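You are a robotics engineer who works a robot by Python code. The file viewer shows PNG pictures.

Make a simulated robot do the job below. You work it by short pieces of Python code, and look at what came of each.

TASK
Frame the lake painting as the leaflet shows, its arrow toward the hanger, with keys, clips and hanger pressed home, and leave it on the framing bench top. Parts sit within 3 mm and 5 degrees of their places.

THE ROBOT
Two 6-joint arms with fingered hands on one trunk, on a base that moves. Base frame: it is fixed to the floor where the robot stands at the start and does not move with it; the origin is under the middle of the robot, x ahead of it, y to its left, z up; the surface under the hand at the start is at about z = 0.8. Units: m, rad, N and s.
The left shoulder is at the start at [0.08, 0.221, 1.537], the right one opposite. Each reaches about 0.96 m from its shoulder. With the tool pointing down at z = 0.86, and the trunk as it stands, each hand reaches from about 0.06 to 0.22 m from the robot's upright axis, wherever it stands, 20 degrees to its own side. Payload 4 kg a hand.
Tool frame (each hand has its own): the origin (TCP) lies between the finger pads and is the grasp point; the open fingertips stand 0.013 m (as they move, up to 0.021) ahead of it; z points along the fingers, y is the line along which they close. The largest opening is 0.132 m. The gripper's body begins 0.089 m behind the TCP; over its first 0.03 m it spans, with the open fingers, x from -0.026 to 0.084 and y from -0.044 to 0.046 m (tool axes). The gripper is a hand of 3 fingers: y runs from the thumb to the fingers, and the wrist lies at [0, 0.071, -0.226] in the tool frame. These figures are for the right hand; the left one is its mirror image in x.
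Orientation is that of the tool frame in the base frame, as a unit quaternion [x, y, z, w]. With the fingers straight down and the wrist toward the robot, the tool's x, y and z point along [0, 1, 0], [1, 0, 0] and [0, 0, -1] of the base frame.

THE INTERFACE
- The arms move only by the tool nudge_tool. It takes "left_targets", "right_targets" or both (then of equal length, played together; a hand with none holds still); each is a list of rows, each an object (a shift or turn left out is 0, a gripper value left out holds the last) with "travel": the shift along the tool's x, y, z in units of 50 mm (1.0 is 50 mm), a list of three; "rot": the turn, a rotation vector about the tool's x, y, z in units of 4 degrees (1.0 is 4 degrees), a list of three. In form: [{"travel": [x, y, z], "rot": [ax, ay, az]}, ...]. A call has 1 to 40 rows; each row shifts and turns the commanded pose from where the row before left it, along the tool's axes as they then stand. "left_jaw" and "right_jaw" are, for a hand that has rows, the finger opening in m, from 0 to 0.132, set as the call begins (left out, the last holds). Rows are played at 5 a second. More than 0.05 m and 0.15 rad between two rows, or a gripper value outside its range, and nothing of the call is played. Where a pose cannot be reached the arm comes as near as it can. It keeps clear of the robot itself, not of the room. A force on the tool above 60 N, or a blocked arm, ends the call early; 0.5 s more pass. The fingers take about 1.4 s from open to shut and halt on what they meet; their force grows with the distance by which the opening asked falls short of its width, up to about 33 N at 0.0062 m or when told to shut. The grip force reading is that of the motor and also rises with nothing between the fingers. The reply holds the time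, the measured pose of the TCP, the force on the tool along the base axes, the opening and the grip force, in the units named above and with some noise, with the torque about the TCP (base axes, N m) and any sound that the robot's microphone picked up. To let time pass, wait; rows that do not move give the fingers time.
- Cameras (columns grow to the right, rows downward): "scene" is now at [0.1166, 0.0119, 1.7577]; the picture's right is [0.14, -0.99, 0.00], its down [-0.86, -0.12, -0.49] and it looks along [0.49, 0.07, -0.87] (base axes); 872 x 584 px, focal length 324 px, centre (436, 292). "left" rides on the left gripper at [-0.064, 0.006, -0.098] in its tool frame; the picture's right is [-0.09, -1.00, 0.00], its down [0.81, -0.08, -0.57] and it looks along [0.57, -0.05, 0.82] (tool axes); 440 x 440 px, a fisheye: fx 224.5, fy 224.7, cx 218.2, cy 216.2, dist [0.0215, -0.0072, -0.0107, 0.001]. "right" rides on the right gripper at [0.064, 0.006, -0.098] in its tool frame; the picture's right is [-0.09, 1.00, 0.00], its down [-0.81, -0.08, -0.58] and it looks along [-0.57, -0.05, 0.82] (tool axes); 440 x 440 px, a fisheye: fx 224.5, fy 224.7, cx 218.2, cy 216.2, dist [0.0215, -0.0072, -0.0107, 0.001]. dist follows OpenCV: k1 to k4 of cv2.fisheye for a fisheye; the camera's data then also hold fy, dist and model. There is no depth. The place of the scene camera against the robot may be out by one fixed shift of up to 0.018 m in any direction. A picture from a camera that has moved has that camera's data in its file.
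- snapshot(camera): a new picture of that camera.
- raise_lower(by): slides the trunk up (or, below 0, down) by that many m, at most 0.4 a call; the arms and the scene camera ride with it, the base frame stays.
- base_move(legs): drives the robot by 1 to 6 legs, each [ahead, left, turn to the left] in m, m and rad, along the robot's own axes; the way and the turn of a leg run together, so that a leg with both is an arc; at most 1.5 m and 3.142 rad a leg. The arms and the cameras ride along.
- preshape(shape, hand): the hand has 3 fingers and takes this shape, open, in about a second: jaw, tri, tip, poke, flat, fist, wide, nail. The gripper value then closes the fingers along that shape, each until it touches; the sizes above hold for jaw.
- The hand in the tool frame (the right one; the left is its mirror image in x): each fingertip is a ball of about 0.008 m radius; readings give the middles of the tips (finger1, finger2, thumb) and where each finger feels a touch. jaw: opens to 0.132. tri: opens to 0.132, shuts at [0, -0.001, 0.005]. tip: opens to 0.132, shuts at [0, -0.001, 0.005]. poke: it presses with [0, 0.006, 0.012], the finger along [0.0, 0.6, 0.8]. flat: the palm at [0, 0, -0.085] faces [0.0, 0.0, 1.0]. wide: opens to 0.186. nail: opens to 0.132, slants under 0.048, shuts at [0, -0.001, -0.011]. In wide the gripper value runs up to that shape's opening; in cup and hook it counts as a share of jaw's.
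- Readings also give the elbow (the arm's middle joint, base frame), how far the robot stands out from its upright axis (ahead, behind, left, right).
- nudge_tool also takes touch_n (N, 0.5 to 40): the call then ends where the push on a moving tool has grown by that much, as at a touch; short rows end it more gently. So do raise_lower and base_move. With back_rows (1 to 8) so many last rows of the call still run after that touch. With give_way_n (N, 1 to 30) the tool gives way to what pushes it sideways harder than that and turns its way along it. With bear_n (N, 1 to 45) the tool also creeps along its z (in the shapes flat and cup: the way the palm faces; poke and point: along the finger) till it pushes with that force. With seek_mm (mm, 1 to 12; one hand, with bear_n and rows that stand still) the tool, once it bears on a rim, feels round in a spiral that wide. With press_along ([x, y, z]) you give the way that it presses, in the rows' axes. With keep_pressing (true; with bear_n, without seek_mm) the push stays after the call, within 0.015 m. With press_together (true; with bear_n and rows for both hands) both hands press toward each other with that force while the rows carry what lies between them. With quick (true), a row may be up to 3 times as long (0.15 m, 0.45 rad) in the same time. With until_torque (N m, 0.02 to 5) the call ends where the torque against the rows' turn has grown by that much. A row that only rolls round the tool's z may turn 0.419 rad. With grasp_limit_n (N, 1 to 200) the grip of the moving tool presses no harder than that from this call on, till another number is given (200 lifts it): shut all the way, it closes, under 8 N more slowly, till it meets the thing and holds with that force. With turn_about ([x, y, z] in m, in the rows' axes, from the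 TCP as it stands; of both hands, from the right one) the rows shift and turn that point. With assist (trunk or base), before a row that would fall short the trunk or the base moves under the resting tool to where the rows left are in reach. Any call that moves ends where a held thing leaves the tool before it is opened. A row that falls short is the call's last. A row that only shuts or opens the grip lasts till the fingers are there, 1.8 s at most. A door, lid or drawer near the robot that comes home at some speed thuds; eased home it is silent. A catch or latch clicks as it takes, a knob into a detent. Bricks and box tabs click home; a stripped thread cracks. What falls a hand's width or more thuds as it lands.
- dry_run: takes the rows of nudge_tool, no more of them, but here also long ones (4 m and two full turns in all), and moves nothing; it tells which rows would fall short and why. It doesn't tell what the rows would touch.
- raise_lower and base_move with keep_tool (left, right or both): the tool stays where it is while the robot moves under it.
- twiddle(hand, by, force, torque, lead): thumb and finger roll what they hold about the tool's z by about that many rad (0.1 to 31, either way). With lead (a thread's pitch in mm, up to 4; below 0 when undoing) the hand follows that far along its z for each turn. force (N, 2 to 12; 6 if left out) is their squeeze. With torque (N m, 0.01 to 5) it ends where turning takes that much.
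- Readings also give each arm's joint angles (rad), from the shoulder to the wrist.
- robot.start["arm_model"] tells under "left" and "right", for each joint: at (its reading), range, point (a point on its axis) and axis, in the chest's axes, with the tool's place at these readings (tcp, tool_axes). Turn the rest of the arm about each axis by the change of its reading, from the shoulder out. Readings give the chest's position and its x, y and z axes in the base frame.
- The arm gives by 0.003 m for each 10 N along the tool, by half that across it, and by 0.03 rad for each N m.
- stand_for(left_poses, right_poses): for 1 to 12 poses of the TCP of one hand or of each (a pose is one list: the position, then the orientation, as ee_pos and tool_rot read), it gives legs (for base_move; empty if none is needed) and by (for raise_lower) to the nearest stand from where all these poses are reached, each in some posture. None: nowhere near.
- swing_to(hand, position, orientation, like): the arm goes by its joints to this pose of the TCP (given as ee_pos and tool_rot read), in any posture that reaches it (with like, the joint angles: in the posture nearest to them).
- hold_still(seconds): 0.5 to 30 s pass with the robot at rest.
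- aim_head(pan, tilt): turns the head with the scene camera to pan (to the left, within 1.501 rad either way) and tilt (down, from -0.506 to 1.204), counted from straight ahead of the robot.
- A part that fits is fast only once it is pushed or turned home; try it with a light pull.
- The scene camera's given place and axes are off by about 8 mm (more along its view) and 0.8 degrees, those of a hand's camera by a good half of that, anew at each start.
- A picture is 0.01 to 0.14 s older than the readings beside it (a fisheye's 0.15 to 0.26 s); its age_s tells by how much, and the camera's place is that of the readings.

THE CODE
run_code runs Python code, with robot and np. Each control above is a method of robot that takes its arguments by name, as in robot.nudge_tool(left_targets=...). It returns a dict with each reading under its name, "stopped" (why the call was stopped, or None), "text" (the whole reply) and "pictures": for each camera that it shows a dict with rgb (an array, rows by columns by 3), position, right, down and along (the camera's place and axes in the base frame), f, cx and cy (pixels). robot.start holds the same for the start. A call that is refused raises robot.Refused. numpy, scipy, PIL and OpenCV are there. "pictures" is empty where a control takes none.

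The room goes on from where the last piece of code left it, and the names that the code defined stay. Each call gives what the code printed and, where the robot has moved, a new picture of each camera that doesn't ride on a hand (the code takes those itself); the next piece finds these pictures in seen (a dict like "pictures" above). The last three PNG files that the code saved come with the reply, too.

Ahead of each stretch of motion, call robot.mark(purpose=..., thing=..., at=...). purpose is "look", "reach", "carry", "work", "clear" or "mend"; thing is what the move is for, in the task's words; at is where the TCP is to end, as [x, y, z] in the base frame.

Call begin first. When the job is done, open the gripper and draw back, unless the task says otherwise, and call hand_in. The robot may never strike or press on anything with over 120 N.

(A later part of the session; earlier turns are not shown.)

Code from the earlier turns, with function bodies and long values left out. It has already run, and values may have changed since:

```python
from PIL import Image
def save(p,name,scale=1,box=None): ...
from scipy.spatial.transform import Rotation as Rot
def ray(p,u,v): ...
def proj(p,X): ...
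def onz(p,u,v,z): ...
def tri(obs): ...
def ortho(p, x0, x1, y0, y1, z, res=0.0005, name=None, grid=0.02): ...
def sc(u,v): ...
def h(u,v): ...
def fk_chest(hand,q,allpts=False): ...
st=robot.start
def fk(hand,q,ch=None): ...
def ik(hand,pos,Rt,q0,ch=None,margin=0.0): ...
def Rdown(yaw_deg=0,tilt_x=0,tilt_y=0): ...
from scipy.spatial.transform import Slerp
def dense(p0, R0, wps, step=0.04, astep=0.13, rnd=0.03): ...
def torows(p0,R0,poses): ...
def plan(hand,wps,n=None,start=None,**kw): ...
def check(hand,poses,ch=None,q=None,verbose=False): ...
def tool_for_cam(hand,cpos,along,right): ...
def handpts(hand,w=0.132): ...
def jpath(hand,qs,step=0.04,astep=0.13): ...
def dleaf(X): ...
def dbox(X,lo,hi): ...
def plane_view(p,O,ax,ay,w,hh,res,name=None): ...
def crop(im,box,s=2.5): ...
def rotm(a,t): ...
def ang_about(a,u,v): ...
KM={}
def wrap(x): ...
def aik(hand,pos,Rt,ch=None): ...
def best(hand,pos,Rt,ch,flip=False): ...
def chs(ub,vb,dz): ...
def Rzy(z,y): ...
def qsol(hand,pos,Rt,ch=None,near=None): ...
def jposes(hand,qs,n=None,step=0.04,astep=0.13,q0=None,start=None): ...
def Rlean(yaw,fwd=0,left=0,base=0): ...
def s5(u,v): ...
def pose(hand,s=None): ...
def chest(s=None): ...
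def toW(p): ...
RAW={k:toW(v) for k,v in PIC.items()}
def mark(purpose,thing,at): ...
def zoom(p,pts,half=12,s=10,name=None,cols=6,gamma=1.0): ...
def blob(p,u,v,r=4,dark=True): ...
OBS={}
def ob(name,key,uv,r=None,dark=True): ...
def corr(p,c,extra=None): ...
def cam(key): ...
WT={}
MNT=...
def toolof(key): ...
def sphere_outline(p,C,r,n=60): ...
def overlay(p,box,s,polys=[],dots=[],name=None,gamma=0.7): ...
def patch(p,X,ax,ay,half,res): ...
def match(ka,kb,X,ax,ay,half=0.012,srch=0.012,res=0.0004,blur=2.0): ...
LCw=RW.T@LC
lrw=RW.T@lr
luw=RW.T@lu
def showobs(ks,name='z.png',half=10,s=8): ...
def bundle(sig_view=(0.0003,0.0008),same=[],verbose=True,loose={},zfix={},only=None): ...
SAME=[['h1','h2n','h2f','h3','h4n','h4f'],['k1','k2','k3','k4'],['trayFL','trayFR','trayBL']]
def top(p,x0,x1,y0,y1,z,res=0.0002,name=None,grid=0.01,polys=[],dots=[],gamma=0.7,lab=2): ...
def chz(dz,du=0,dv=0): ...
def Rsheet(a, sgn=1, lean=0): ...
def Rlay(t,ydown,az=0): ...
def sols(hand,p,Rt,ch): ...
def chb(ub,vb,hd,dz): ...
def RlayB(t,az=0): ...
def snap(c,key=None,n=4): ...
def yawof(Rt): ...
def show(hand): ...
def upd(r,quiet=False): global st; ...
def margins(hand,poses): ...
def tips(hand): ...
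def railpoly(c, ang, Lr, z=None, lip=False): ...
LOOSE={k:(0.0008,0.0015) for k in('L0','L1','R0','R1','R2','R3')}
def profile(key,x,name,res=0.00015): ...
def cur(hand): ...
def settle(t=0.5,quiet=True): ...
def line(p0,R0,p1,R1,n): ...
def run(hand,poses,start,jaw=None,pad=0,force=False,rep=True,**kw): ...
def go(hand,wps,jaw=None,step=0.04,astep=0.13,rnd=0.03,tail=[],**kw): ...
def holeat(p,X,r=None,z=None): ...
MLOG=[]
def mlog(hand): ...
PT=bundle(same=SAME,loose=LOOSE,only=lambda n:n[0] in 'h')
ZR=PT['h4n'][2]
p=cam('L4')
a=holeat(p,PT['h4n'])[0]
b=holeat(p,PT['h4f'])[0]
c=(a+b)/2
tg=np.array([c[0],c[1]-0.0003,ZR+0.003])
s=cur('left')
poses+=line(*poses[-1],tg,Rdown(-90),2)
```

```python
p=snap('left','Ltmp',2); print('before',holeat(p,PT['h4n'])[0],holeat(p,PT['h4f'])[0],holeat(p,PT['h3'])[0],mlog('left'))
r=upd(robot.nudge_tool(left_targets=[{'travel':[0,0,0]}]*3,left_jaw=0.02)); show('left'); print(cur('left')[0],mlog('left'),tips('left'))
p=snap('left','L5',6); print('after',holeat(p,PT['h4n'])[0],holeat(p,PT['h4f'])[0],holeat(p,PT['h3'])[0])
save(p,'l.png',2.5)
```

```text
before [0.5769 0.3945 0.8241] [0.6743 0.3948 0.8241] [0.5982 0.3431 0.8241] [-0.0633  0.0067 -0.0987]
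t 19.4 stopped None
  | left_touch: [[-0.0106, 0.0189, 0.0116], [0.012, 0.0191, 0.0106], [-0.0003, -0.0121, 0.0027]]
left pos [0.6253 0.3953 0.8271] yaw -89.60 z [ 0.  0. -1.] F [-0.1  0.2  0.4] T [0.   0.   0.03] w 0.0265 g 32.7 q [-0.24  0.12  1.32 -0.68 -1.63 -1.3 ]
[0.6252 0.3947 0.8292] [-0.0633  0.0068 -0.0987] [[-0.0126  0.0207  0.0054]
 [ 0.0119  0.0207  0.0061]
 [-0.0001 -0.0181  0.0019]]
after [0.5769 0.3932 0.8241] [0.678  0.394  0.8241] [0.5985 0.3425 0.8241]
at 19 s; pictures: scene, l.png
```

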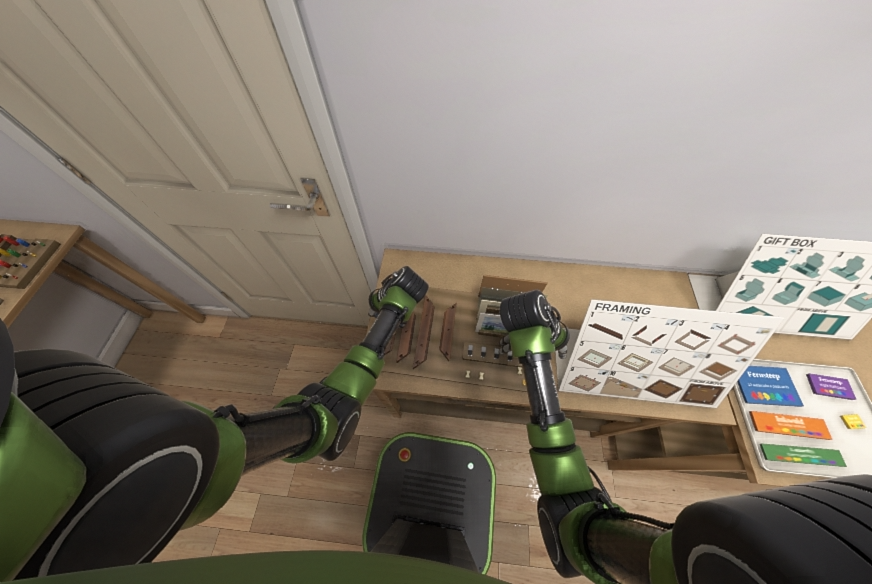

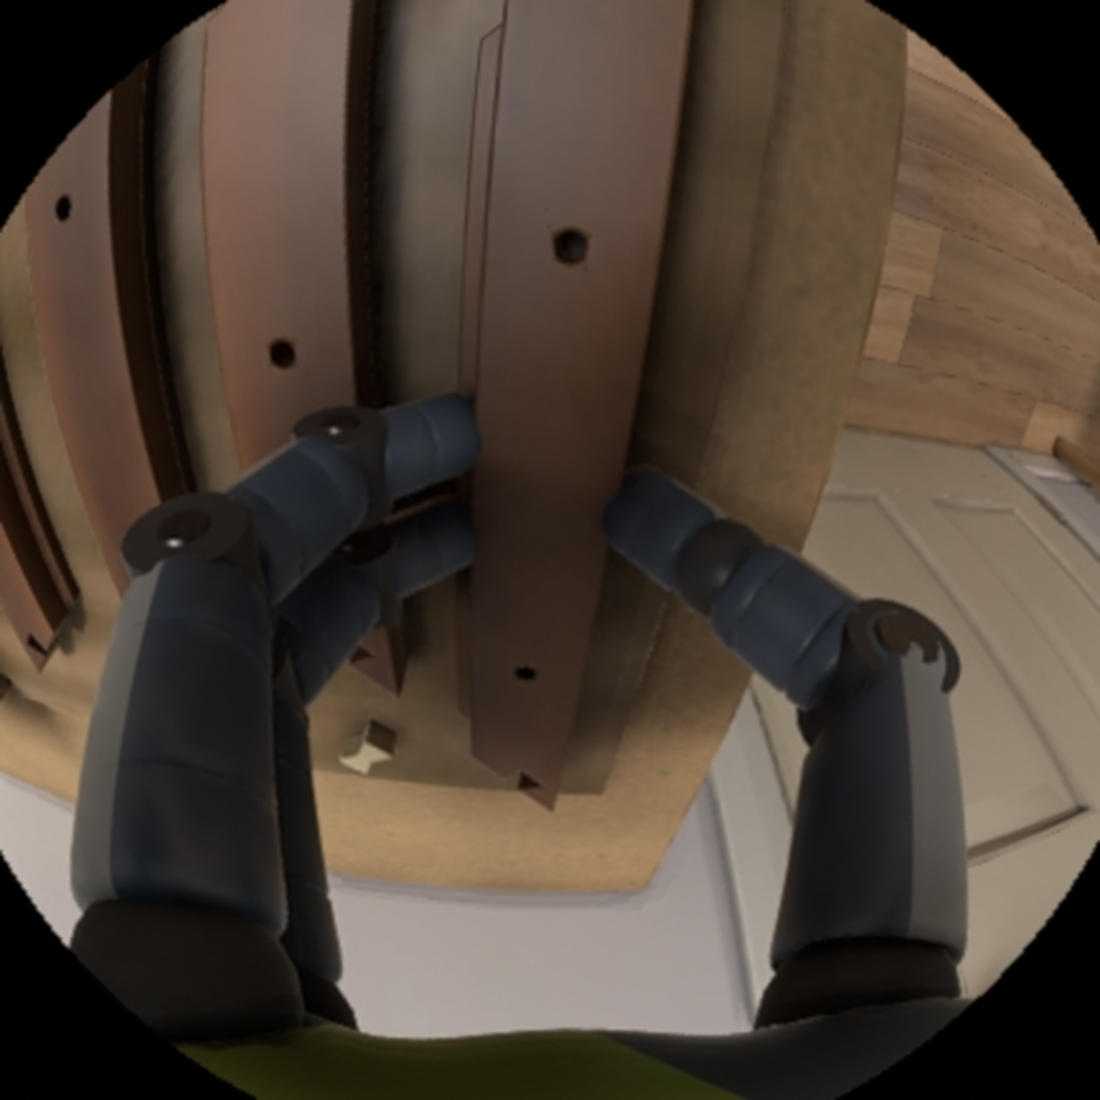

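```python
MNT['L']=(np.array([-0.0635,0.0063,-0.0978]),MNT['L'][1]); MNT['R']=(np.array([0.0638,0.006,-0.098]),MNT['R'][1])
def cur(hand):
    c=hand[0].upper(); RAW[c+'tmp']=toW(robot.snapshot(camera=hand)['pictures'][hand]); return toolof(c+'tmp')
def handpts(hand,w=0.132):
    s=1 if hand=='right' else -1; t=w/2+0.008; k=0.043+0.27*w
    pts=[]
    for y,z,r in((t,0.005,0.008),(0.5*(t+k)+0.004,-0.013,0.009),(k,-0.045,0.011),(0.03,-0.085,0.012)):
        pts+=[[0.012,y,z,r],[-0.012,y,z,r],[0,-y-(0.004 if z<-0.02 else 0),z,r]]
    pts+=[[0,0,-0.11,0.045],[0,0.015,-0.155,0.042],[0,0.04,-0.19,0.045],[s*0.068,0.006,-0.105,0.022],[0,0.071,-0.226,0.075]]
    return np.array(pts)
def body(hand,p,Rt,w,q=None):
    H=handpts(hand,w); X=np.c_[p+H[:,:3]@Rt.T,H[:,3]]
    if q is None:
        o=aik(hand,p,Rt); q=o[0][1] if o else None
    if q is not None:
        c,C=chest(); pts=fk_chest(hand,q,True)[2]; E=c+C@pts[3]; W=c+C@pts[5]
        X=np.r_[X,[np.r_[E+(W-E)*a,r] for a,r in((0,0.085),(0.3,0.06),(0.5,0.045),(0.7,0.05))]]
    return X
def dsph(A,B): return (np.linalg.norm(A[:,None,:3]-B[None,:,:3],axis=2)-A[:,None,3]-B[None,:,3]).min()
SHEETS=[np.array([0.62,-0.043,0.8]),np.array([0.765,0.141,0.941])]
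def dleafw(X):
    a=(X-LCw)@lrw; b=(X-LCw)@luw; c=(X-LCw)@np.cross(lrw,luw)
    return np.sqrt(np.maximum(np.abs(a)-0.215,0)**2+np.maximum(np.abs(b)-0.15,0)**2+c**2)
def clear(pl,pr,wl,wr,verbose=False):
    out=[]
    for a,b in zip(pl,pr):
        A=body('left',*a,wl); B=body('right',*b,wr)
        out.append([dsph(A,B),(dbox(A[:,:3],*SHEETS)-A[:,3]).min(),(dbox(B[:,:3],*SHEETS)-B[:,3]).min(),(dleafw(B[:,:3])-B[:,3]).min(),(A[:,2]-A[:,3]).min(),(B[:,2]-B[:,3]).min()])
        if verbose: print(a[0].round(3),b[0].round(3),np.round(out[-1],3))
    o=np.min(out,0); print('clear: arms %.3f sheetsL %.3f sheetsR %.3f leaflet %.3f lowL %.3f lowR %.3f'%tuple(o)); return o
def both(pl,sl,pr,sr,jl=None,jr=None,pad=0,**kw):
    ml,mr=margins('left',pl),margins('right',pr)
    if min(ml[0],mr[0])<0 or max(ml[1],mr[1])>0.8: raise RuntimeError(str((ml,mr)))
    z=[{'travel':[0,0,0]}]*pad; a=dict(left_targets=torows(*sl,pl)+z,right_targets=torows(*sr,pr)+z)
    if jl is not None: a['left_jaw']=float(jl)
    if jr is not None: a['right_jaw']=float(jr)
    r=upd(robot.nudge_tool(**a,**kw))
    for hd,pp in(('left',pl),('right',pr)):
        show(hd); p,Rt=cur(hd); print('   now',p,'err mm',((p-pp[-1][0])*1e3).round(2),'deg',np.degrees(Rot.from_matrix(Rt@pp[-1][1].T).as_rotvec()).round(2))
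    return r
sl=cur('left'); sr=cur('right')
qe=qsol('right',(0.6107,0.2921,0.862),Rdown(-90)); q0=np.array(st['right_joint angles']); print(q0,qe)
qm=np.array([-0.62,-0.22,0,1.88,0.0,-1.93,-0.1]); qm2=qsol('right',(0.575,0.27,0.885),Rlean(-62,3)); print(qm2)
rr,pr=jposes('right',[qm,qm2,qe],start=sr); n=len(pr)
_,pl=plan('left',[(sl[0]+[0,0,0.04],sl[1]),((0.60,0.63,0.885),Rdown(-105))],start=sl,step=0.025); pl=pl+[pl[-1]]*(n-len(pl))
clear(pl,pr,0.028,0.06,True); print(n,margins('left',pl),margins('right',pr))
```

```text
[-0.288 -0.127  0.     1.941 -0.728 -1.899 -1.48 ] [-0.5481  0.2362  0.      1.269  -2.5045  1.1791 -1.1751]
[-0.5383  0.1707  0.      1.4278  0.6718 -1.5288  1.5974]
[0.625 0.395 0.851] [0.536 0.036 0.928] [0.12  0.153 0.062 0.076 0.838 0.912]
[0.625 0.403 0.866] [0.523 0.072 0.916] [0.113 0.169 0.071 0.107 0.853 0.896]
[0.622 0.424 0.87 ] [0.511 0.105 0.906] [0.12  0.187 0.08  0.14  0.857 0.884]
[0.62  0.447 0.872] [0.501 0.132 0.9  ] [0.132 0.207 0.09  0.169 0.859 0.874]
[0.617 0.47  0.873] [0.493 0.151 0.895] [0.142 0.228 0.099 0.193 0.86  0.868]
[0.615 0.493 0.875] [0.487 0.165 0.891] [0.153 0.249 0.104 0.213 0.862 0.863]
[0.612 0.516 0.877] [0.483 0.173 0.887] [0.162 0.27  0.106 0.226 0.864 0.859]
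[0.61  0.538 0.878] [0.48  0.177 0.884] [0.17  0.291 0.105 0.232 0.865 0.856]
[0.607 0.561 0.88 ] [0.479 0.179 0.881] [0.179 0.313 0.101 0.235 0.867 0.853]
[0.605 0.584 0.882] [0.483 0.182 0.878] [0.187 0.335 0.095 0.234 0.869 0.85 ]
[0.602 0.607 0.883] [0.488 0.185 0.876] [0.193 0.358 0.088 0.232 0.87  0.849]
[0.6   0.63  0.885] [0.495 0.189 0.874] [0.196 0.38  0.081 0.231 0.872 0.847]
[0.6   0.63  0.885] [0.501 0.193 0.872] [0.199 0.38  0.074 0.23  0.872 0.846]
[0.6   0.63  0.885] [0.508 0.198 0.871] [0.202 0.38  0.069 0.229 0.872 0.846]
[0.6   0.63  0.885] [0.515 0.203 0.87 ] [0.205 0.38  0.064 0.229 0.872 0.847]
[0.6   0.63  0.885] [0.521 0.208 0.87 ] [0.206 0.38  0.06  0.228 0.872 0.848]
[0.6   0.63  0.885] [0.528 0.215 0.871] [0.208 0.38  0.057 0.228 0.872 0.849]
[0.6   0.63  0.885] [0.534 0.222 0.872] [0.211 0.38  0.055 0.229 0.872 0.852]
[0.6   0.63  0.885] [0.54  0.23  0.874] [0.21  0.38  0.055 0.23  0.872 0.855]
[0.6   0.63  0.885] [0.547 0.239 0.876] [0.206 0.38  0.056 0.231 0.872 0.859]
[0.6   0.63  0.885] [0.556 0.25  0.88 ] [0.203 0.38  0.059 0.232 0.872 0.864]
[0.6   0.63  0.885] [0.569 0.264 0.883] [0.2   0.38  0.063 0.234 0.872 0.868]
[0.6   0.63  0.885] [0.598 0.276 0.88 ] [0.193 0.38  0.065 0.235 0.872 0.866]
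[0.6   0.63  0.885] [0.63  0.276 0.878] [0.193 0.38  0.064 0.236 0.872 0.862]
[0.6   0.63  0.885] [0.661 0.272 0.88 ] [0.197 0.38  0.061 0.237 0.872 0.862]
[0.6   0.63  0.885] [0.69  0.266 0.886] [0.2   0.38  0.057 0.237 0.872 0.865]
[0.6   0.63  0.885] [0.717 0.259 0.895] [0.201 0.38  0.052 0.238 0.872 0.872]
[0.6   0.63  0.885] [0.741 0.253 0.907] [0.201 0.38  0.049 0.238 0.872 0.882]
[0.6   0.63  0.885] [0.763 0.248 0.921] [0.2   0.38  0.048 0.238 0.872 0.894]
[0.6   0.63  0.885] [0.782 0.244 0.937] [0.2   0.38  0.049 0.238 0.872 0.908]
[0.6   0.63  0.885] [0.798 0.241 0.955] [0.2   0.38  0.061 0.239 0.872 0.923]
[0.6   0.63  0.885] [0.812 0.24  0.974] [0.2   0.38  0.08  0.239 0.872 0.937]
[0.6   0.63  0.885] [0.823 0.241 0.994] [0.199 0.38  0.091 0.239 0.872 0.951]
[0.6   0.63  0.885] [0.831 0.243 1.015] [0.199 0.38  0.094 0.239 0.872 0.963]
[0.6   0.63  0.885] [0.837 0.247 1.035] [0.199 0.38  0.094 0.239 0.872 0.975]
[0.6   0.63  0.885] [0.841 0.253 1.054] [0.199 0.38  0.093 0.24  0.872 0.988]
[0.6   0.63  0.885] [0.842 0.261 1.073] [0.194 0.38  0.093 0.24  0.872 1.001]
[0.6   0.63  0.885] [0.841 0.27  1.091] [0.187 0.38  0.093 0.24  0.872 1.013]
[0.6   0.63  0.885] [0.838 0.281 1.108] [0.18  0.38  0.093 0.24  0.872 1.016]
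[0.6   0.63  0.885] [0.833 0.292 1.122] [0.172 0.38  0.092 0.24  0.872 1.016]
[0.6   0.63  0.885] [0.826 0.305 1.135] [0.165 0.38  0.092 0.24  0.872 1.015]
[0.6   0.63  0.885] [0.818 0.318 1.146] [0.158 0.38  0.092 0.24  0.872 1.015]
[0.6   0.63  0.885] [0.808 0.331 1.155] [0.152 0.38  0.092 0.24  0.872 1.015]
[0.6   0.63  0.885] [0.797 0.345 1.162] [0.146 0.38  0.092 0.241 0.872 1.015]
[0.6   0.63  0.885] [0.785 0.359 1.166] [0.141 0.38  0.092 0.241 0.872 1.015]
[0.6   0.63  0.885] [0.772 0.373 1.168] [0.137 0.38  0.092 0.241 0.872 1.014]
[0.6   0.63  0.885] [0.758 0.386 1.167] [0.133 0.38  0.092 0.241 0.872 1.014]
[0.6   0.63  0.885] [0.744 0.398 1.164] [0.128 0.38  0.092 0.241 0.872 1.014]
[0.6   0.63  0.885] [0.73  0.41  1.159] [0.107 0.38  0.092 0.241 0.872 1.014]
[0.6   0.63  0.885] [0.716 0.421 1.152] [0.087 0.38  0.092 0.241 0.872 1.014]
[0.6   0.63  0.885] [0.702 0.43  1.143] [0.069 0.38  0.092 0.241 0.872 1.014]
[0.6   0.63  0.885] [0.688 0.438 1.132] [0.053 0.38  0.092 0.242 0.872 1.013]
[0.6   0.63  0.885] [0.675 0.444 1.119] [0.042 0.38  0.092 0.242 0.872 1.012]
[0.6   0.63  0.885] [0.662 0.449 1.105] [0.035 0.38  0.091 0.242 0.872 1.005]
[0.6   0.63  0.885] [0.65  0.452 1.09 ] [0.031 0.38  0.091 0.242 0.872 0.998]
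[0.6   0.63  0.885] [0.639 0.453 1.073] [0.031 0.38  0.091 0.242 0.872 0.992]
[0.6   0.63  0.885] [0.629 0.453 1.056] [0.038 0.38  0.091 0.242 0.872 0.986]
[0.6   0.63  0.885] [0.62  0.451 1.039] [0.051 0.38  0.091 0.242 0.872 0.98 ]
[0.6   0.63  0.885] [0.613 0.446 1.021] [0.06  0.38  0.091 0.242 0.872 0.975]
[0.6   0.63  0.885] [0.606 0.44  1.003] [0.069 0.38  0.092 0.243 0.872 0.97 ]
[0.6   0.63  0.885] [0.601 0.433 0.985] [0.081 0.38  0.092 0.243 0.872 0.954]
[0.6   0.63  0.885] [0.597 0.424 0.968] [0.092 0.38  0.092 0.243 0.872 0.937]
[0.6   0.63  0.885] [0.594 0.413 0.952] [0.1   0.38  0.092 0.243 0.872 0.92 ]
[0.6   0.63  0.885] [0.592 0.401 0.936] [0.108 0.38  0.092 0.243 0.872 0.905]
[0.6   0.63  0.885] [0.592 0.388 0.921] [0.119 0.38  0.092 0.243 0.872 0.892]
[0.6   0.63  0.885] [0.593 0.373 0.908] [0.131 0.38  0.092 0.243 0.872 0.88 ]
[0.6   0.63  0.885] [0.595 0.358 0.896] [0.144 0.38  0.092 0.243 0.872 0.87 ]
[0.6   0.63  0.885] [0.597 0.342 0.885] [0.156 0.38  0.092 0.243 0.872 0.862]
[0.6   0.63  0.885] [0.601 0.326 0.876] [0.165 0.38  0.092 0.244 0.872 0.856]
[0.6   0.63  0.885] [0.606 0.309 0.868] [0.175 0.38  0.092 0.244 0.872 0.852]
[0.6   0.63  0.885] [0.611 0.292 0.862] [0.184 0.38  0.081 0.244 0.872 0.849]
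clear: arms 0.031 sheetsL 0.153 sheetsR 0.048 leaflet 0.076 lowL 0.838 lowR 0.846
71 (0.307, 0.08) (0.084, 0.19)
at 19 s; pictures: none, as the robot has not moved
```

```python
def qsol(hand,pos,Rt,ch=None):
    o=[x for x in aik(hand,pos,Rt,ch) if x[1][5]<0]
    if not o or o[0][0]<0: raise RuntimeError('no solution %s'%o)
    return o[0][1]
qe=qsol('right',(0.6107,0.2921,0.862),Rdown(-90))
qm=qsol('right',(0.52,0.17,0.895),Rlean(5,9)); qm2=qsol('right',(0.575,0.26,0.882),Rlean(-55,2)); print(qm,qm2,qe)
rr,pr=jposes('right',[qm,qm2,qe],start=sr,astep=0.14); n=len(pr)
_,pl=plan('left',[(sl[0]+[0,0,0.04],sl[1]),((0.60,0.63,0.885),Rdown(-105))],start=sl,step=0.02); pl=pl+[pl[-1]]*(n-len(pl))
o=clear(pl,pr,0.028,0.06); print(n,margins('left',pl),margins('right',pr)); print(np.array([p for p,_ in pr])[::3])
if o[:4].min()>0.03 and o[5]>0.84 and n<36:
    mark('carry','long frame rail',pl[-1][0])
    both(pl,sl,pr,sr,jr=0.033,pad=2,grasp_limit_n=10)
    p=snap('right','R5',6); save(p,'r.png',2.5); save(snap('left','L6',6),'l.png',2.5)
    top(p,0.47,0.75,0.17,0.40,ZR,0.00025,'a.png',polys=[railpoly((0.6107,0.292),90.1,0.238)]);
```

```text
Traceback (most recent call last):
  File "code34", line 7, in <module>
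    qm=qsol('right',(0.52,0.17,0.895),Rlean(5,9)); qm2=qsol('right',(0.575,0.26,0.882),Rlean(-55,2)); print(qm,qm2,qe)
  File "code34", line 4, in qsol
    if not o or o[0][0]<0: raise RuntimeError('no solution %s'%o)
                           ^^^^^^^^^^^^^^^^^^^^^^^^^^^^^^^^^^^^^^
RuntimeError: no solution [(np.float64(-0.1627493167100793), array([-0.5244,  0.0262,  0.    ,  1.6529,  0.2542, -2.1699,  0.5312]))]
at 19 s; pictures: none, as the robot has not moved
```

```python
def leanq(hand,p,yaw,mg=0.07,az=None):
    c,C=chest(); sh=c+C@KM[hand]['P'][1]; az=np.degrees(np.arctan2(p[1]-sh[1],p[0]-sh[0])) if az is None else az
    for t in range(0,60,2):
        Rt=Rot.from_euler('z',az,degrees=True).as_matrix()@Rlean(yaw-az,t)
        o=[x for x in aik(hand,p,Rt) if x[1][5]<0]
        if o and o[0][0]>mg: return o[0][1]
    raise RuntimeError('no lean')
qm=leanq('right',(0.52,0.17,0.895),5); qm2=leanq('right',(0.575,0.26,0.882),-55); print(qm,qm2,qe)
rr,pr=jposes('right',[qm,qm2,qe],start=sr,astep=0.14); n=len(pr)
_,pl=plan('left',[(sl[0]+[0,0,0.04],sl[1]),((0.60,0.63,0.885),Rdown(-105))],start=sl,step=0.02); pl=pl+[pl[-1]]*(n-len(pl))
o=clear(pl,pr,0.028,0.06); print(n,margins('left',pl),margins('right',pr)); print(np.array([p for p,_ in pr])[::3])
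if o[:4].min()>0.03 and o[5]>0.835 and n<36:
    mark('carry','long frame rail',pl[-1][0])
    both(pl,sl,pr,sr,jr=0.033,pad=2,grasp_limit_n=10)
    p=snap('right','R5',6); save(p,'r.png',2.5); save(snap('left','L6',6),'l.png',2.5)
    top(p,0.47,0.75,0.17,0.40,ZR,0.00025,'a.png',polys=[railpoly((0.6107,0.292),90.1,0.238)]);
```

```text
[-0.4597 -0.147   0.      1.8283  0.2892 -1.9211  0.3724] [-0.5066  0.2117  0.      1.3608  0.6961 -1.6421  1.4917] [-0.5481  0.2362  0.      1.269   0.6371 -1.1792  1.9664]
clear: arms 0.124 sheetsL 0.151 sheetsR 0.023 leaflet 0.063 lowL 0.835 lowR 0.849
25 (0.305, 0.07) (0.09, 0.16)
[[0.552  0.0263 0.9369]
 [0.5596 0.0922 0.9264]
 [0.5557 0.1388 0.919 ]
 [0.5398 0.1636 0.906 ]
 [0.516  0.1723 0.8877]
 [0.537  0.2072 0.8796]
 [0.5711 0.2501 0.8842]
 [0.5775 0.2677 0.8721]
 [0.6107 0.2921 0.862 ]]
at 19 s; pictures: none, as the robot has not moved
```

```python
qm=leanq('right',(0.485,0.165,0.895),5)
rr,pr=jposes('right',[qm,qm2,qe],start=sr,astep=0.14); n=len(pr)
_,pl=plan('left',[(sl[0]+[0,0,0.04],sl[1]),((0.60,0.63,0.885),Rdown(-105))],start=sl,step=0.02); pl=pl+[pl[-1]]*(n-len(pl))
o1=clear(pl[:7],pr[:7],0.028,0.132); o=clear(pl,pr,0.028,0.04); print(n,margins('left',pl),margins('right',pr))
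if o[:4].min()>0.03 and o1[:4].min()>0.02 and o[5]>0.835 and n<36:
    mark('carry','long frame rail',pl[-1][0])
    both(pl,sl,pr,sr,jr=0.033,pad=2,grasp_limit_n=10)
    p=snap('right','R5',6); save(p,'r.png',2.5); save(snap('left','L6',6),'l.png',2.5)
    top(p,0.47,0.75,0.17,0.40,ZR,0.00025,'a.png',polys=[railpoly((0.6107,0.292),90.1,0.238)]);
```

```text
clear: arms 0.127 sheetsL 0.151 sheetsR 0.046 leaflet 0.046 lowL 0.835 lowR 0.855
clear: arms 0.127 sheetsL 0.151 sheetsR 0.051 leaflet 0.071 lowL 0.835 lowR 0.849
25 (0.305, 0.07) (0.104, 0.16)
t 25.8 stopped None
  | left_touch: [[-0.012, 0.018, 0.0113], [0.0108, 0.0183, 0.011], [-0.0003, -0.0147, 0.0037]]
left pos [0.5996 0.6306 0.8829] yaw -104.98 z [ 0.  0. -1.] F [ 0.2  0.2 -0.5] T [0.02 0.01 0.01] w 0.0272 g 10.5 q [ 0.37  0.02  1.61 -0.59 -1.23 -2.11]
   now [0.6015 0.6301 0.8835] err mm [ 1.51  0.12 -1.49] deg [0.   0.08 0.04]
right pos [0.6104 0.2949 0.8622] yaw -89.95 z [ 0.0019 -0.0021 -1.    ] F [ 0.4 -0.1 -1.3] T [-0.   -0.01  0.03] w 0.034 g 0.0 q [-0.56  0.22  1.3   0.63 -1.18  1.98]
   now [0.6097 0.2943 0.8616] err mm [-0.93  2.23 -0.35] deg [-0.05 -0.14 -0.13]
at 26 s; pictures: scene, r.png, l.png, a.png
```

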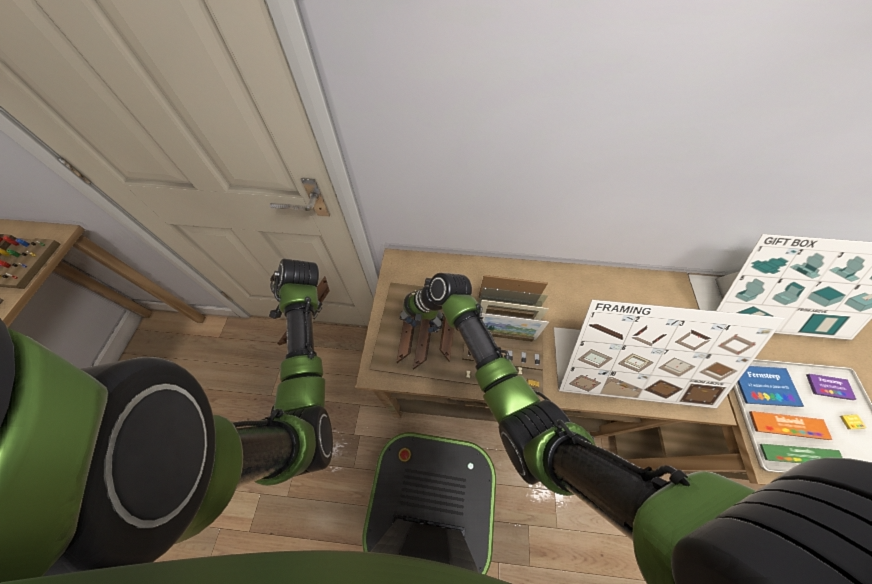

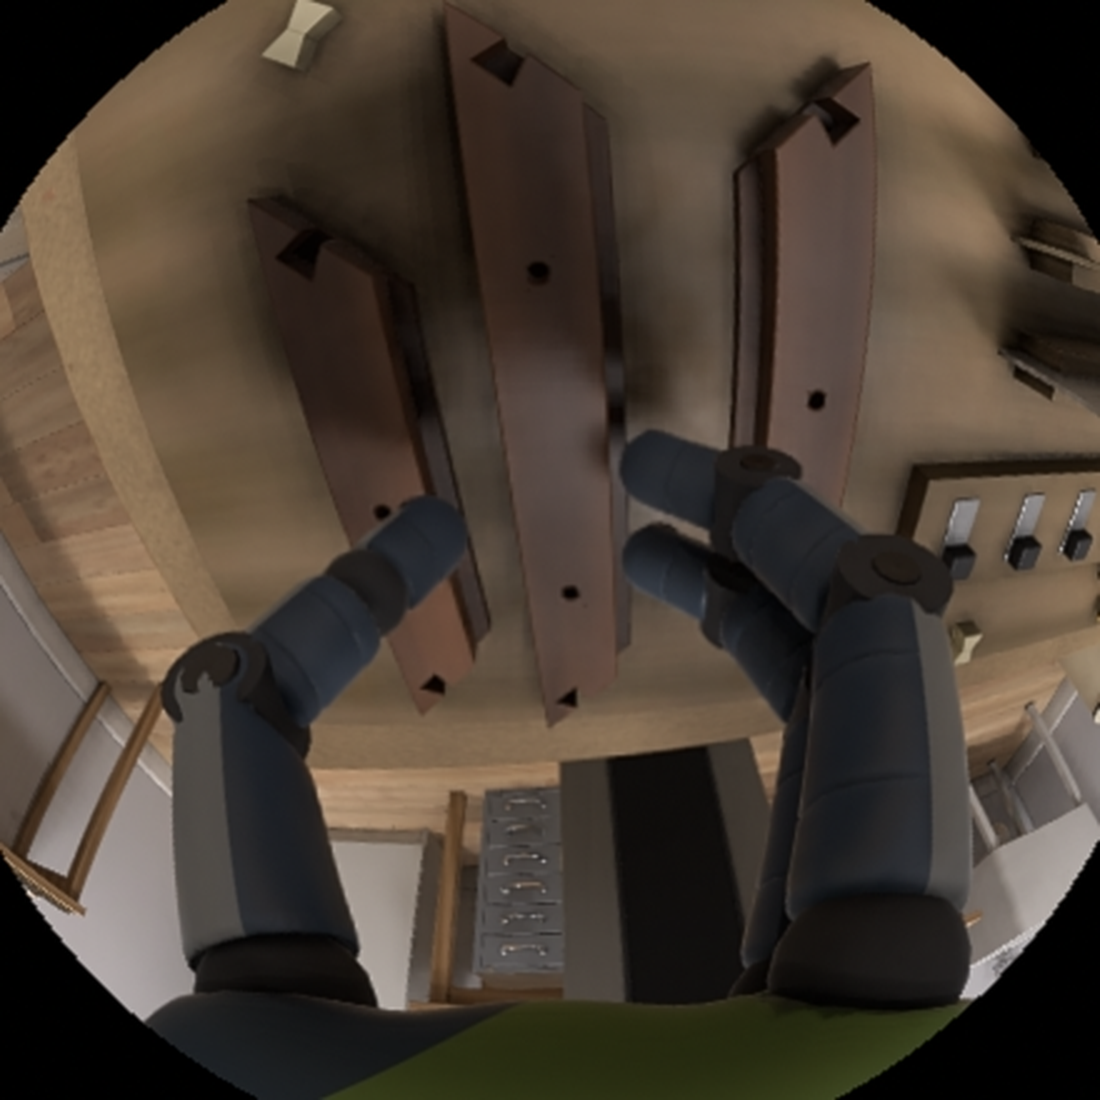

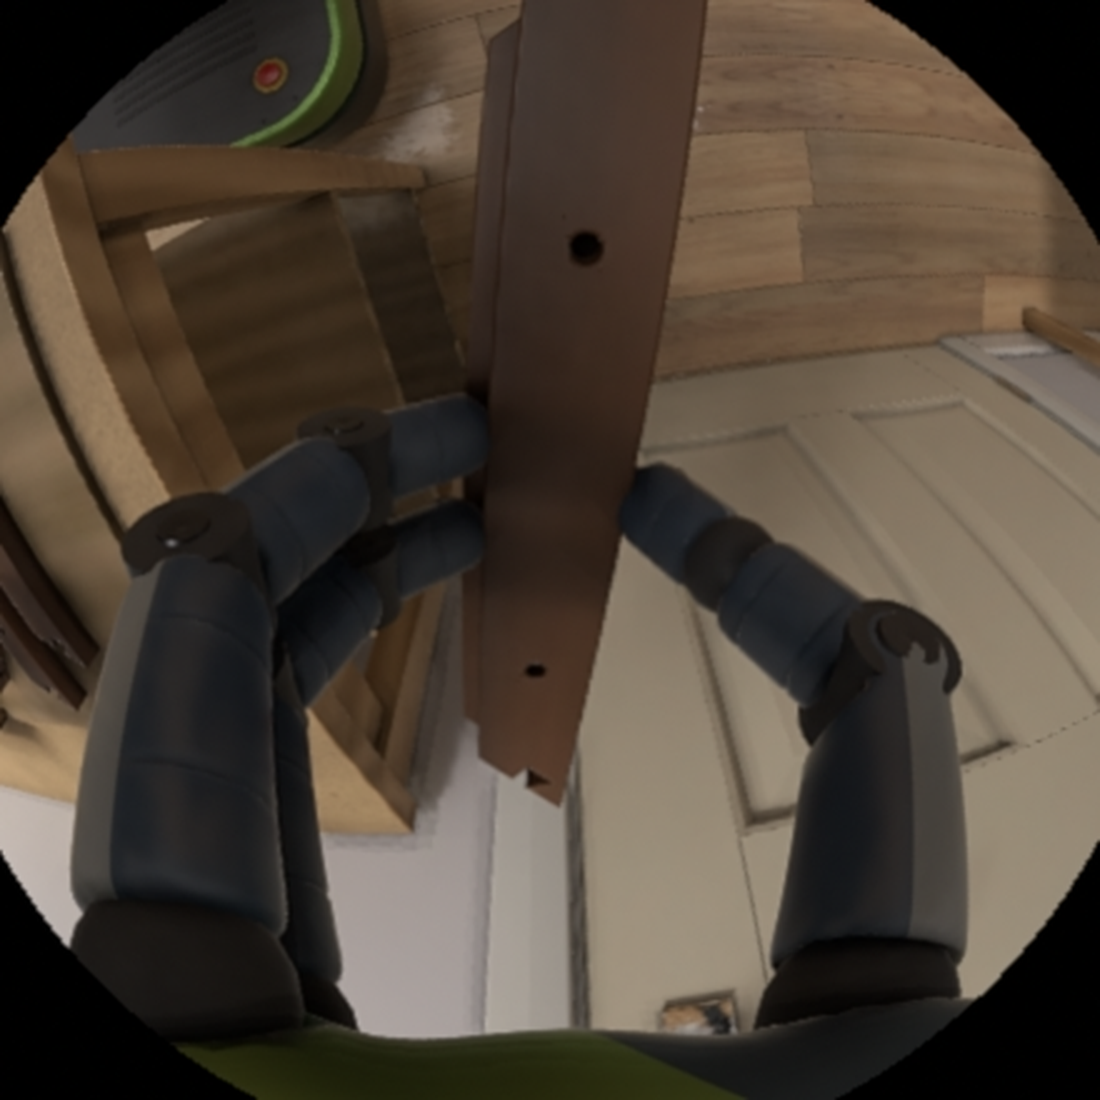

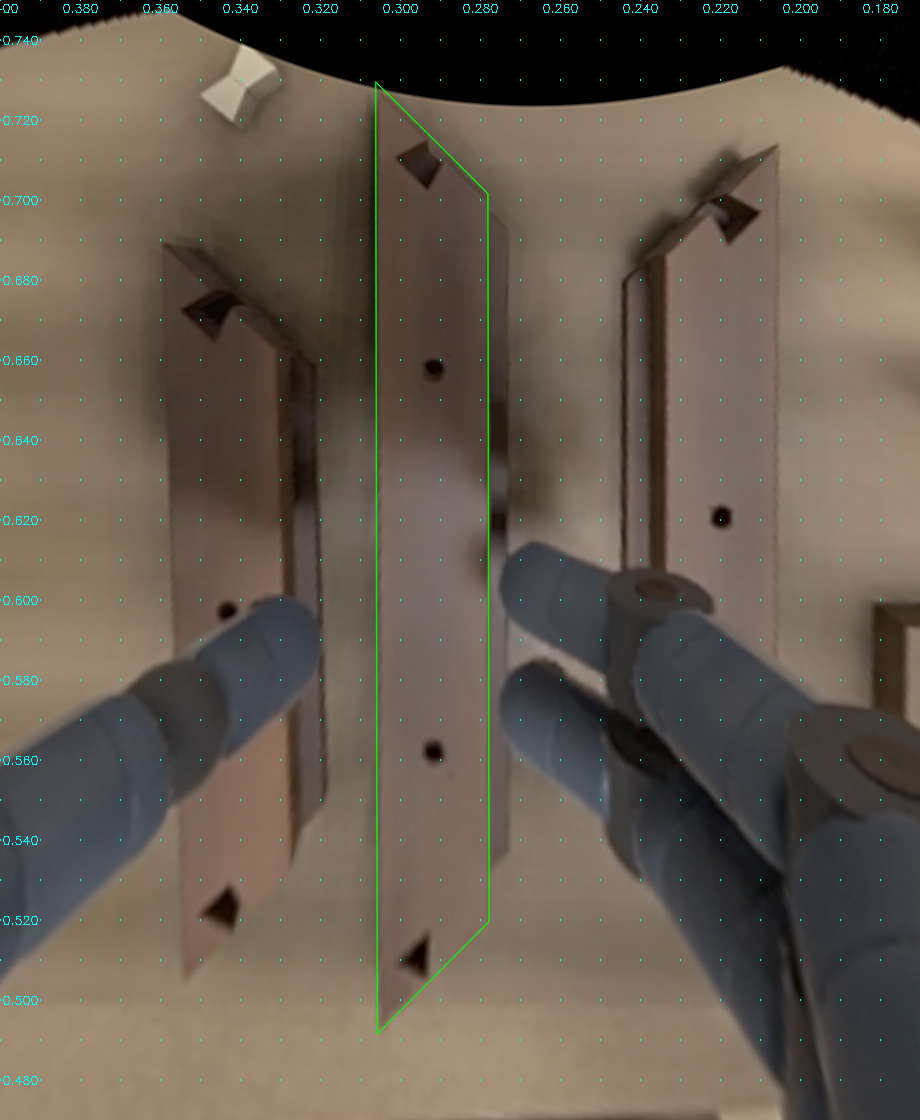

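```python
p=cam('R5')
for nm in('h1','h2f','h2n'): OBS[(nm,'R5')]=holeat(p,PT[nm])[1]
OBS[('k4','R5')]=blob(p,*h(301,33),16,False); WT[('k4','R5')]=1.0
LOOSE={k:(0.0007,0.0012) for k in RAW}
PT=bundle(same=SAME,loose=LOOSE,only=lambda n:n[0] in 'h')
ZR=PT['h1'][2]; p=cam('R5')
a=top(p,0.69,0.735,0.27,0.315,ZR,0.00007,None,grid=0.005,lab=1); b=top(p,0.675,0.72,0.2,0.245,ZR,0.00007,None,grid=0.005,lab=1)
c=top(cam('L3'),0.503,0.548,0.372,0.417,ZR,0.00007,None,grid=0.005,lab=1); d=top(p,0.705,0.75,0.318,0.363,PT['k4'][2],0.00007,None,grid=0.005,lab=1)
Image.fromarray(np.vstack([np.hstack([a,b]),np.hstack([c,d])])).save('a.png')
print(holeat(p,PT['h2f'])[0],holeat(p,PT['h2n'])[0],holeat(p,PT['h1'])[0],mlog('right'),mlog('left'))
```

```text
L mm [0.26 1.14 8.17] +- [0.67 0.82 0.9 ] deg [-0.4  -0.28  0.13] +- [0.11 0.1  0.09]
R mm [-1.68 -1.34 -0.25] +- [0.64 0.74 0.85] deg [0.57 0.34 0.35] +- [0.13 0.12 0.09]
cost 88.0 nobs 131
 view L0 [-0.44  0.06 -0.05] [-0.03  0.04 -0.03]
 view L1 [ 0.35 -0.28  0.48] [-0.06 -0.08  0.09]
 view L2 [-0.6  -0.18  0.5 ] [-0.   -0.01 -0.09]
 view L3 [-0.24 -0.56 -0.75] [0.01 0.01 0.01]
 view L4 [ 0.4   0.61 -0.49] [-0.    0.02 -0.01]
 view R0 [-0.32 -0.08  0.33] [-0.01  0.03  0.02]
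 view R1 [ 0.59  0.46 -0.12] [-0.02 -0.01  0.04]
 view R2 [ 0.1  -0.47 -0.1 ] [-0.02  0.01 -0.01]
 view R3 [ 0.3  -0.15  0.35] [ 0.04 -0.03 -0.04]
 view R4 [-0.49  0.34 -0.63] [ 0.06  0.06 -0.09]
 view R5 [0.34 0.26 0.4 ] [ 0.01 -0.    0.06]
  h1 [0.6215 0.2197 0.8238] [0.5 0.5 1. ] [('L2', [-0.1, -0.1]), ('L1', [0.0, 0.0]), ('L0', [0.2, 0.2]), ('R4', [0.1, 0.2]), ('L3', [0.1, -0.2]), ('R5', [0.1, -0.2])]
  h2f [0.6584 0.2922 0.8238] [0.5 0.5 1. ] [('L2', [0.0, 0.1]), ('L0', [-0.0, 0.1]), ('R5', [0.0, 0.0])]
  h2n [0.562  0.2921 0.8238] [0.5 0.5 1. ] [('L2', [0.0, 0.0]), ('L1', [-0.1, -0.2]), ('R4', [0.1, 0.0]), ('L3', [0.0, 0.1]), ('L4', [-0.1, -0.0]), ('R5', [-0.0, 0.1])]
  h3 [0.5969 0.344  0.8238] [0.5 0.5 1. ] [('L2', [0.0, 0.0]), ('L1', [-0.0, -0.2]), ('L3', [0.0, -0.0]), ('L4', [-0.0, 0.0])]
  h4f [0.6726 0.3953 0.8238] [0.6 0.6 1. ] [('L2', [0.0, 0.2]), ('L0', [-0.1, 0.0]), ('L3', [0.0, 0.1]), ('L4', [-0.1, -0.2])]
  h4n [0.5758 0.3954 0.8239] [0.6 0.6 1. ] [('L2', [-0.0, -0.2]), ('L1', [-0.1, -0.1]), ('L3', [-0.1, -0.0]), ('L4', [0.1, 0.1])]
  k4 [0.7339 0.3432 0.818 ] [0.6 0.6 1.1] [('L2', [0.1, 0.0]), ('L0', [-0.1, -0.5]), ('L3', [-0.5, 0.3]), ('R5', [-2.2, 3.2])]
  trayFL [0.4747 0.4289 0.8062] [1.1 1.2 1.4] [('L2', [-0.4, 0.5]), ('L1', [1.1, -0.5])]
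[0.6581 0.292  0.8238] [0.562  0.2919 0.8238] [0.6211 0.2198 0.8238] [ 0.063   0.0069 -0.0975] [-0.0614  0.0062 -0.0985]
at 26 s; pictures: a.png
```

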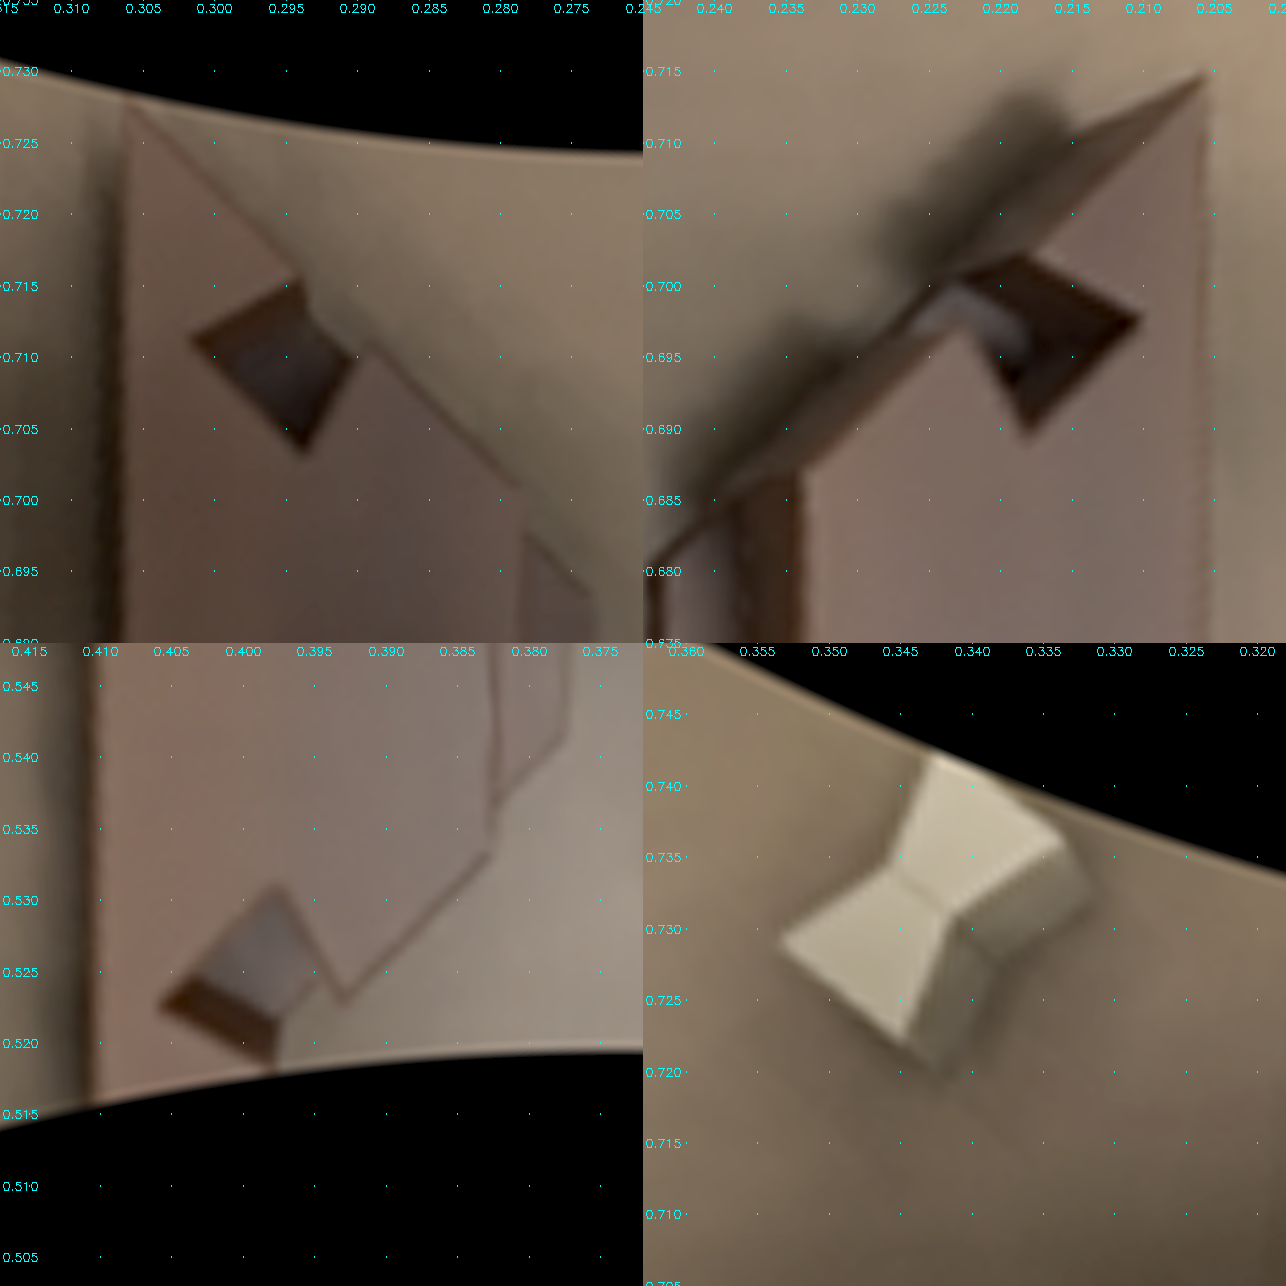

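```python
def cur(hand):
    c=hand[0].upper(); RAW[c+'tmp']=toW(robot.snapshot(camera=hand)['pictures'][hand]); return toolof(c+'tmp')
def grip(hand,w,lim=None,n=3,**kw):
    a={hand+'_targets':[{'travel':[0,0,0]}]*n,hand+'_jaw':float(w)}
    if lim: a['grasp_limit_n']=lim
    r=upd(robot.nudge_tool(**a,**kw)); show(hand); print('   tips',tips(hand).round(4).tolist()); return r
tg=np.array([0.6101,0.2912,ZR+0.003])
mark('reach','first long frame rail',tg)
s=cur('right'); poses=line(*s,tg+[0,0,0.015],Rdown(-90),2); poses+=line(*poses[-1],tg+[0,0,0.003],Rdown(-90),2); poses+=line(*poses[-1],tg,Rdown(-90),1)
r=run('right',poses,s,touch_n=3,pad=1)
p=snap('right','R6',4); print(holeat(p,PT['h2f'])[0],holeat(p,PT['h2n'])[0],holeat(p,PT['h1'])[0],mlog('right'))
if not r['stopped']:
    grip('right',0.015,8)
    p=snap('right','R7',6); print(holeat(p,PT['h2f'])[0],holeat(p,PT['h2n'])[0],holeat(p,PT['h1'])[0],mlog('right')); save(p,'r.png',2.5)
```

```text
t 27.8 stopped None
  | left_touch: [[-0.0118, 0.0176, 0.0118], [0.0108, 0.0182, 0.0109], [0.0001, -0.0148, 0.0036]]
right pos [0.6102 0.2916 0.8286] yaw -89.95 z [ 0.0019 -0.0021 -1.    ] F [-0.  -0.1 -0.9] T [0.03 0.01 0.05] w 0.034 g 0.1 q [-0.55  0.24  1.17  0.66 -1.1   1.9 ]
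   now [0.6113 0.2902 0.8266] err mm [ 1.24 -1.01 -0.19] deg [-0.06 -0.23  0.04] margin 0.377 rows 6
[0.6593 0.292  0.8238] [0.5631 0.2914 0.8238] [0.6223 0.2192 0.8238] [ 0.0648  0.0075 -0.0962]
t 29.0 stopped None
  | left_touch: [[-0.0115, 0.018, 0.0112], [0.0111, 0.0184, 0.0106], [-0.0005, -0.015, 0.0039]]
  | right_touch: [[0.0114, 0.014, 0.0042], [-0.0119, 0.0143, 0.0051], [0.0005, -0.0143, 0.0035]]
right pos [0.61   0.2917 0.8285] yaw -89.95 z [ 0.0019 -0.0021 -1.    ] F [-0.1 -0.2 -0.7] T [-0.03  0.   -0.02] w 0.0265 g 8.5 q [-0.55  0.24  1.17  0.66 -1.1   1.9 ]
   tips [[0.012, 0.0203, 0.0053], [-0.0121, 0.0196, 0.0042], [-0.0004, -0.0209, 0.0031]]
[0.6593 0.2917 0.8238] [0.5631 0.291  0.8238] [0.6225 0.2187 0.8238] [ 0.0648  0.0075 -0.0962]
at 29 s; pictures: scene, r.png
```

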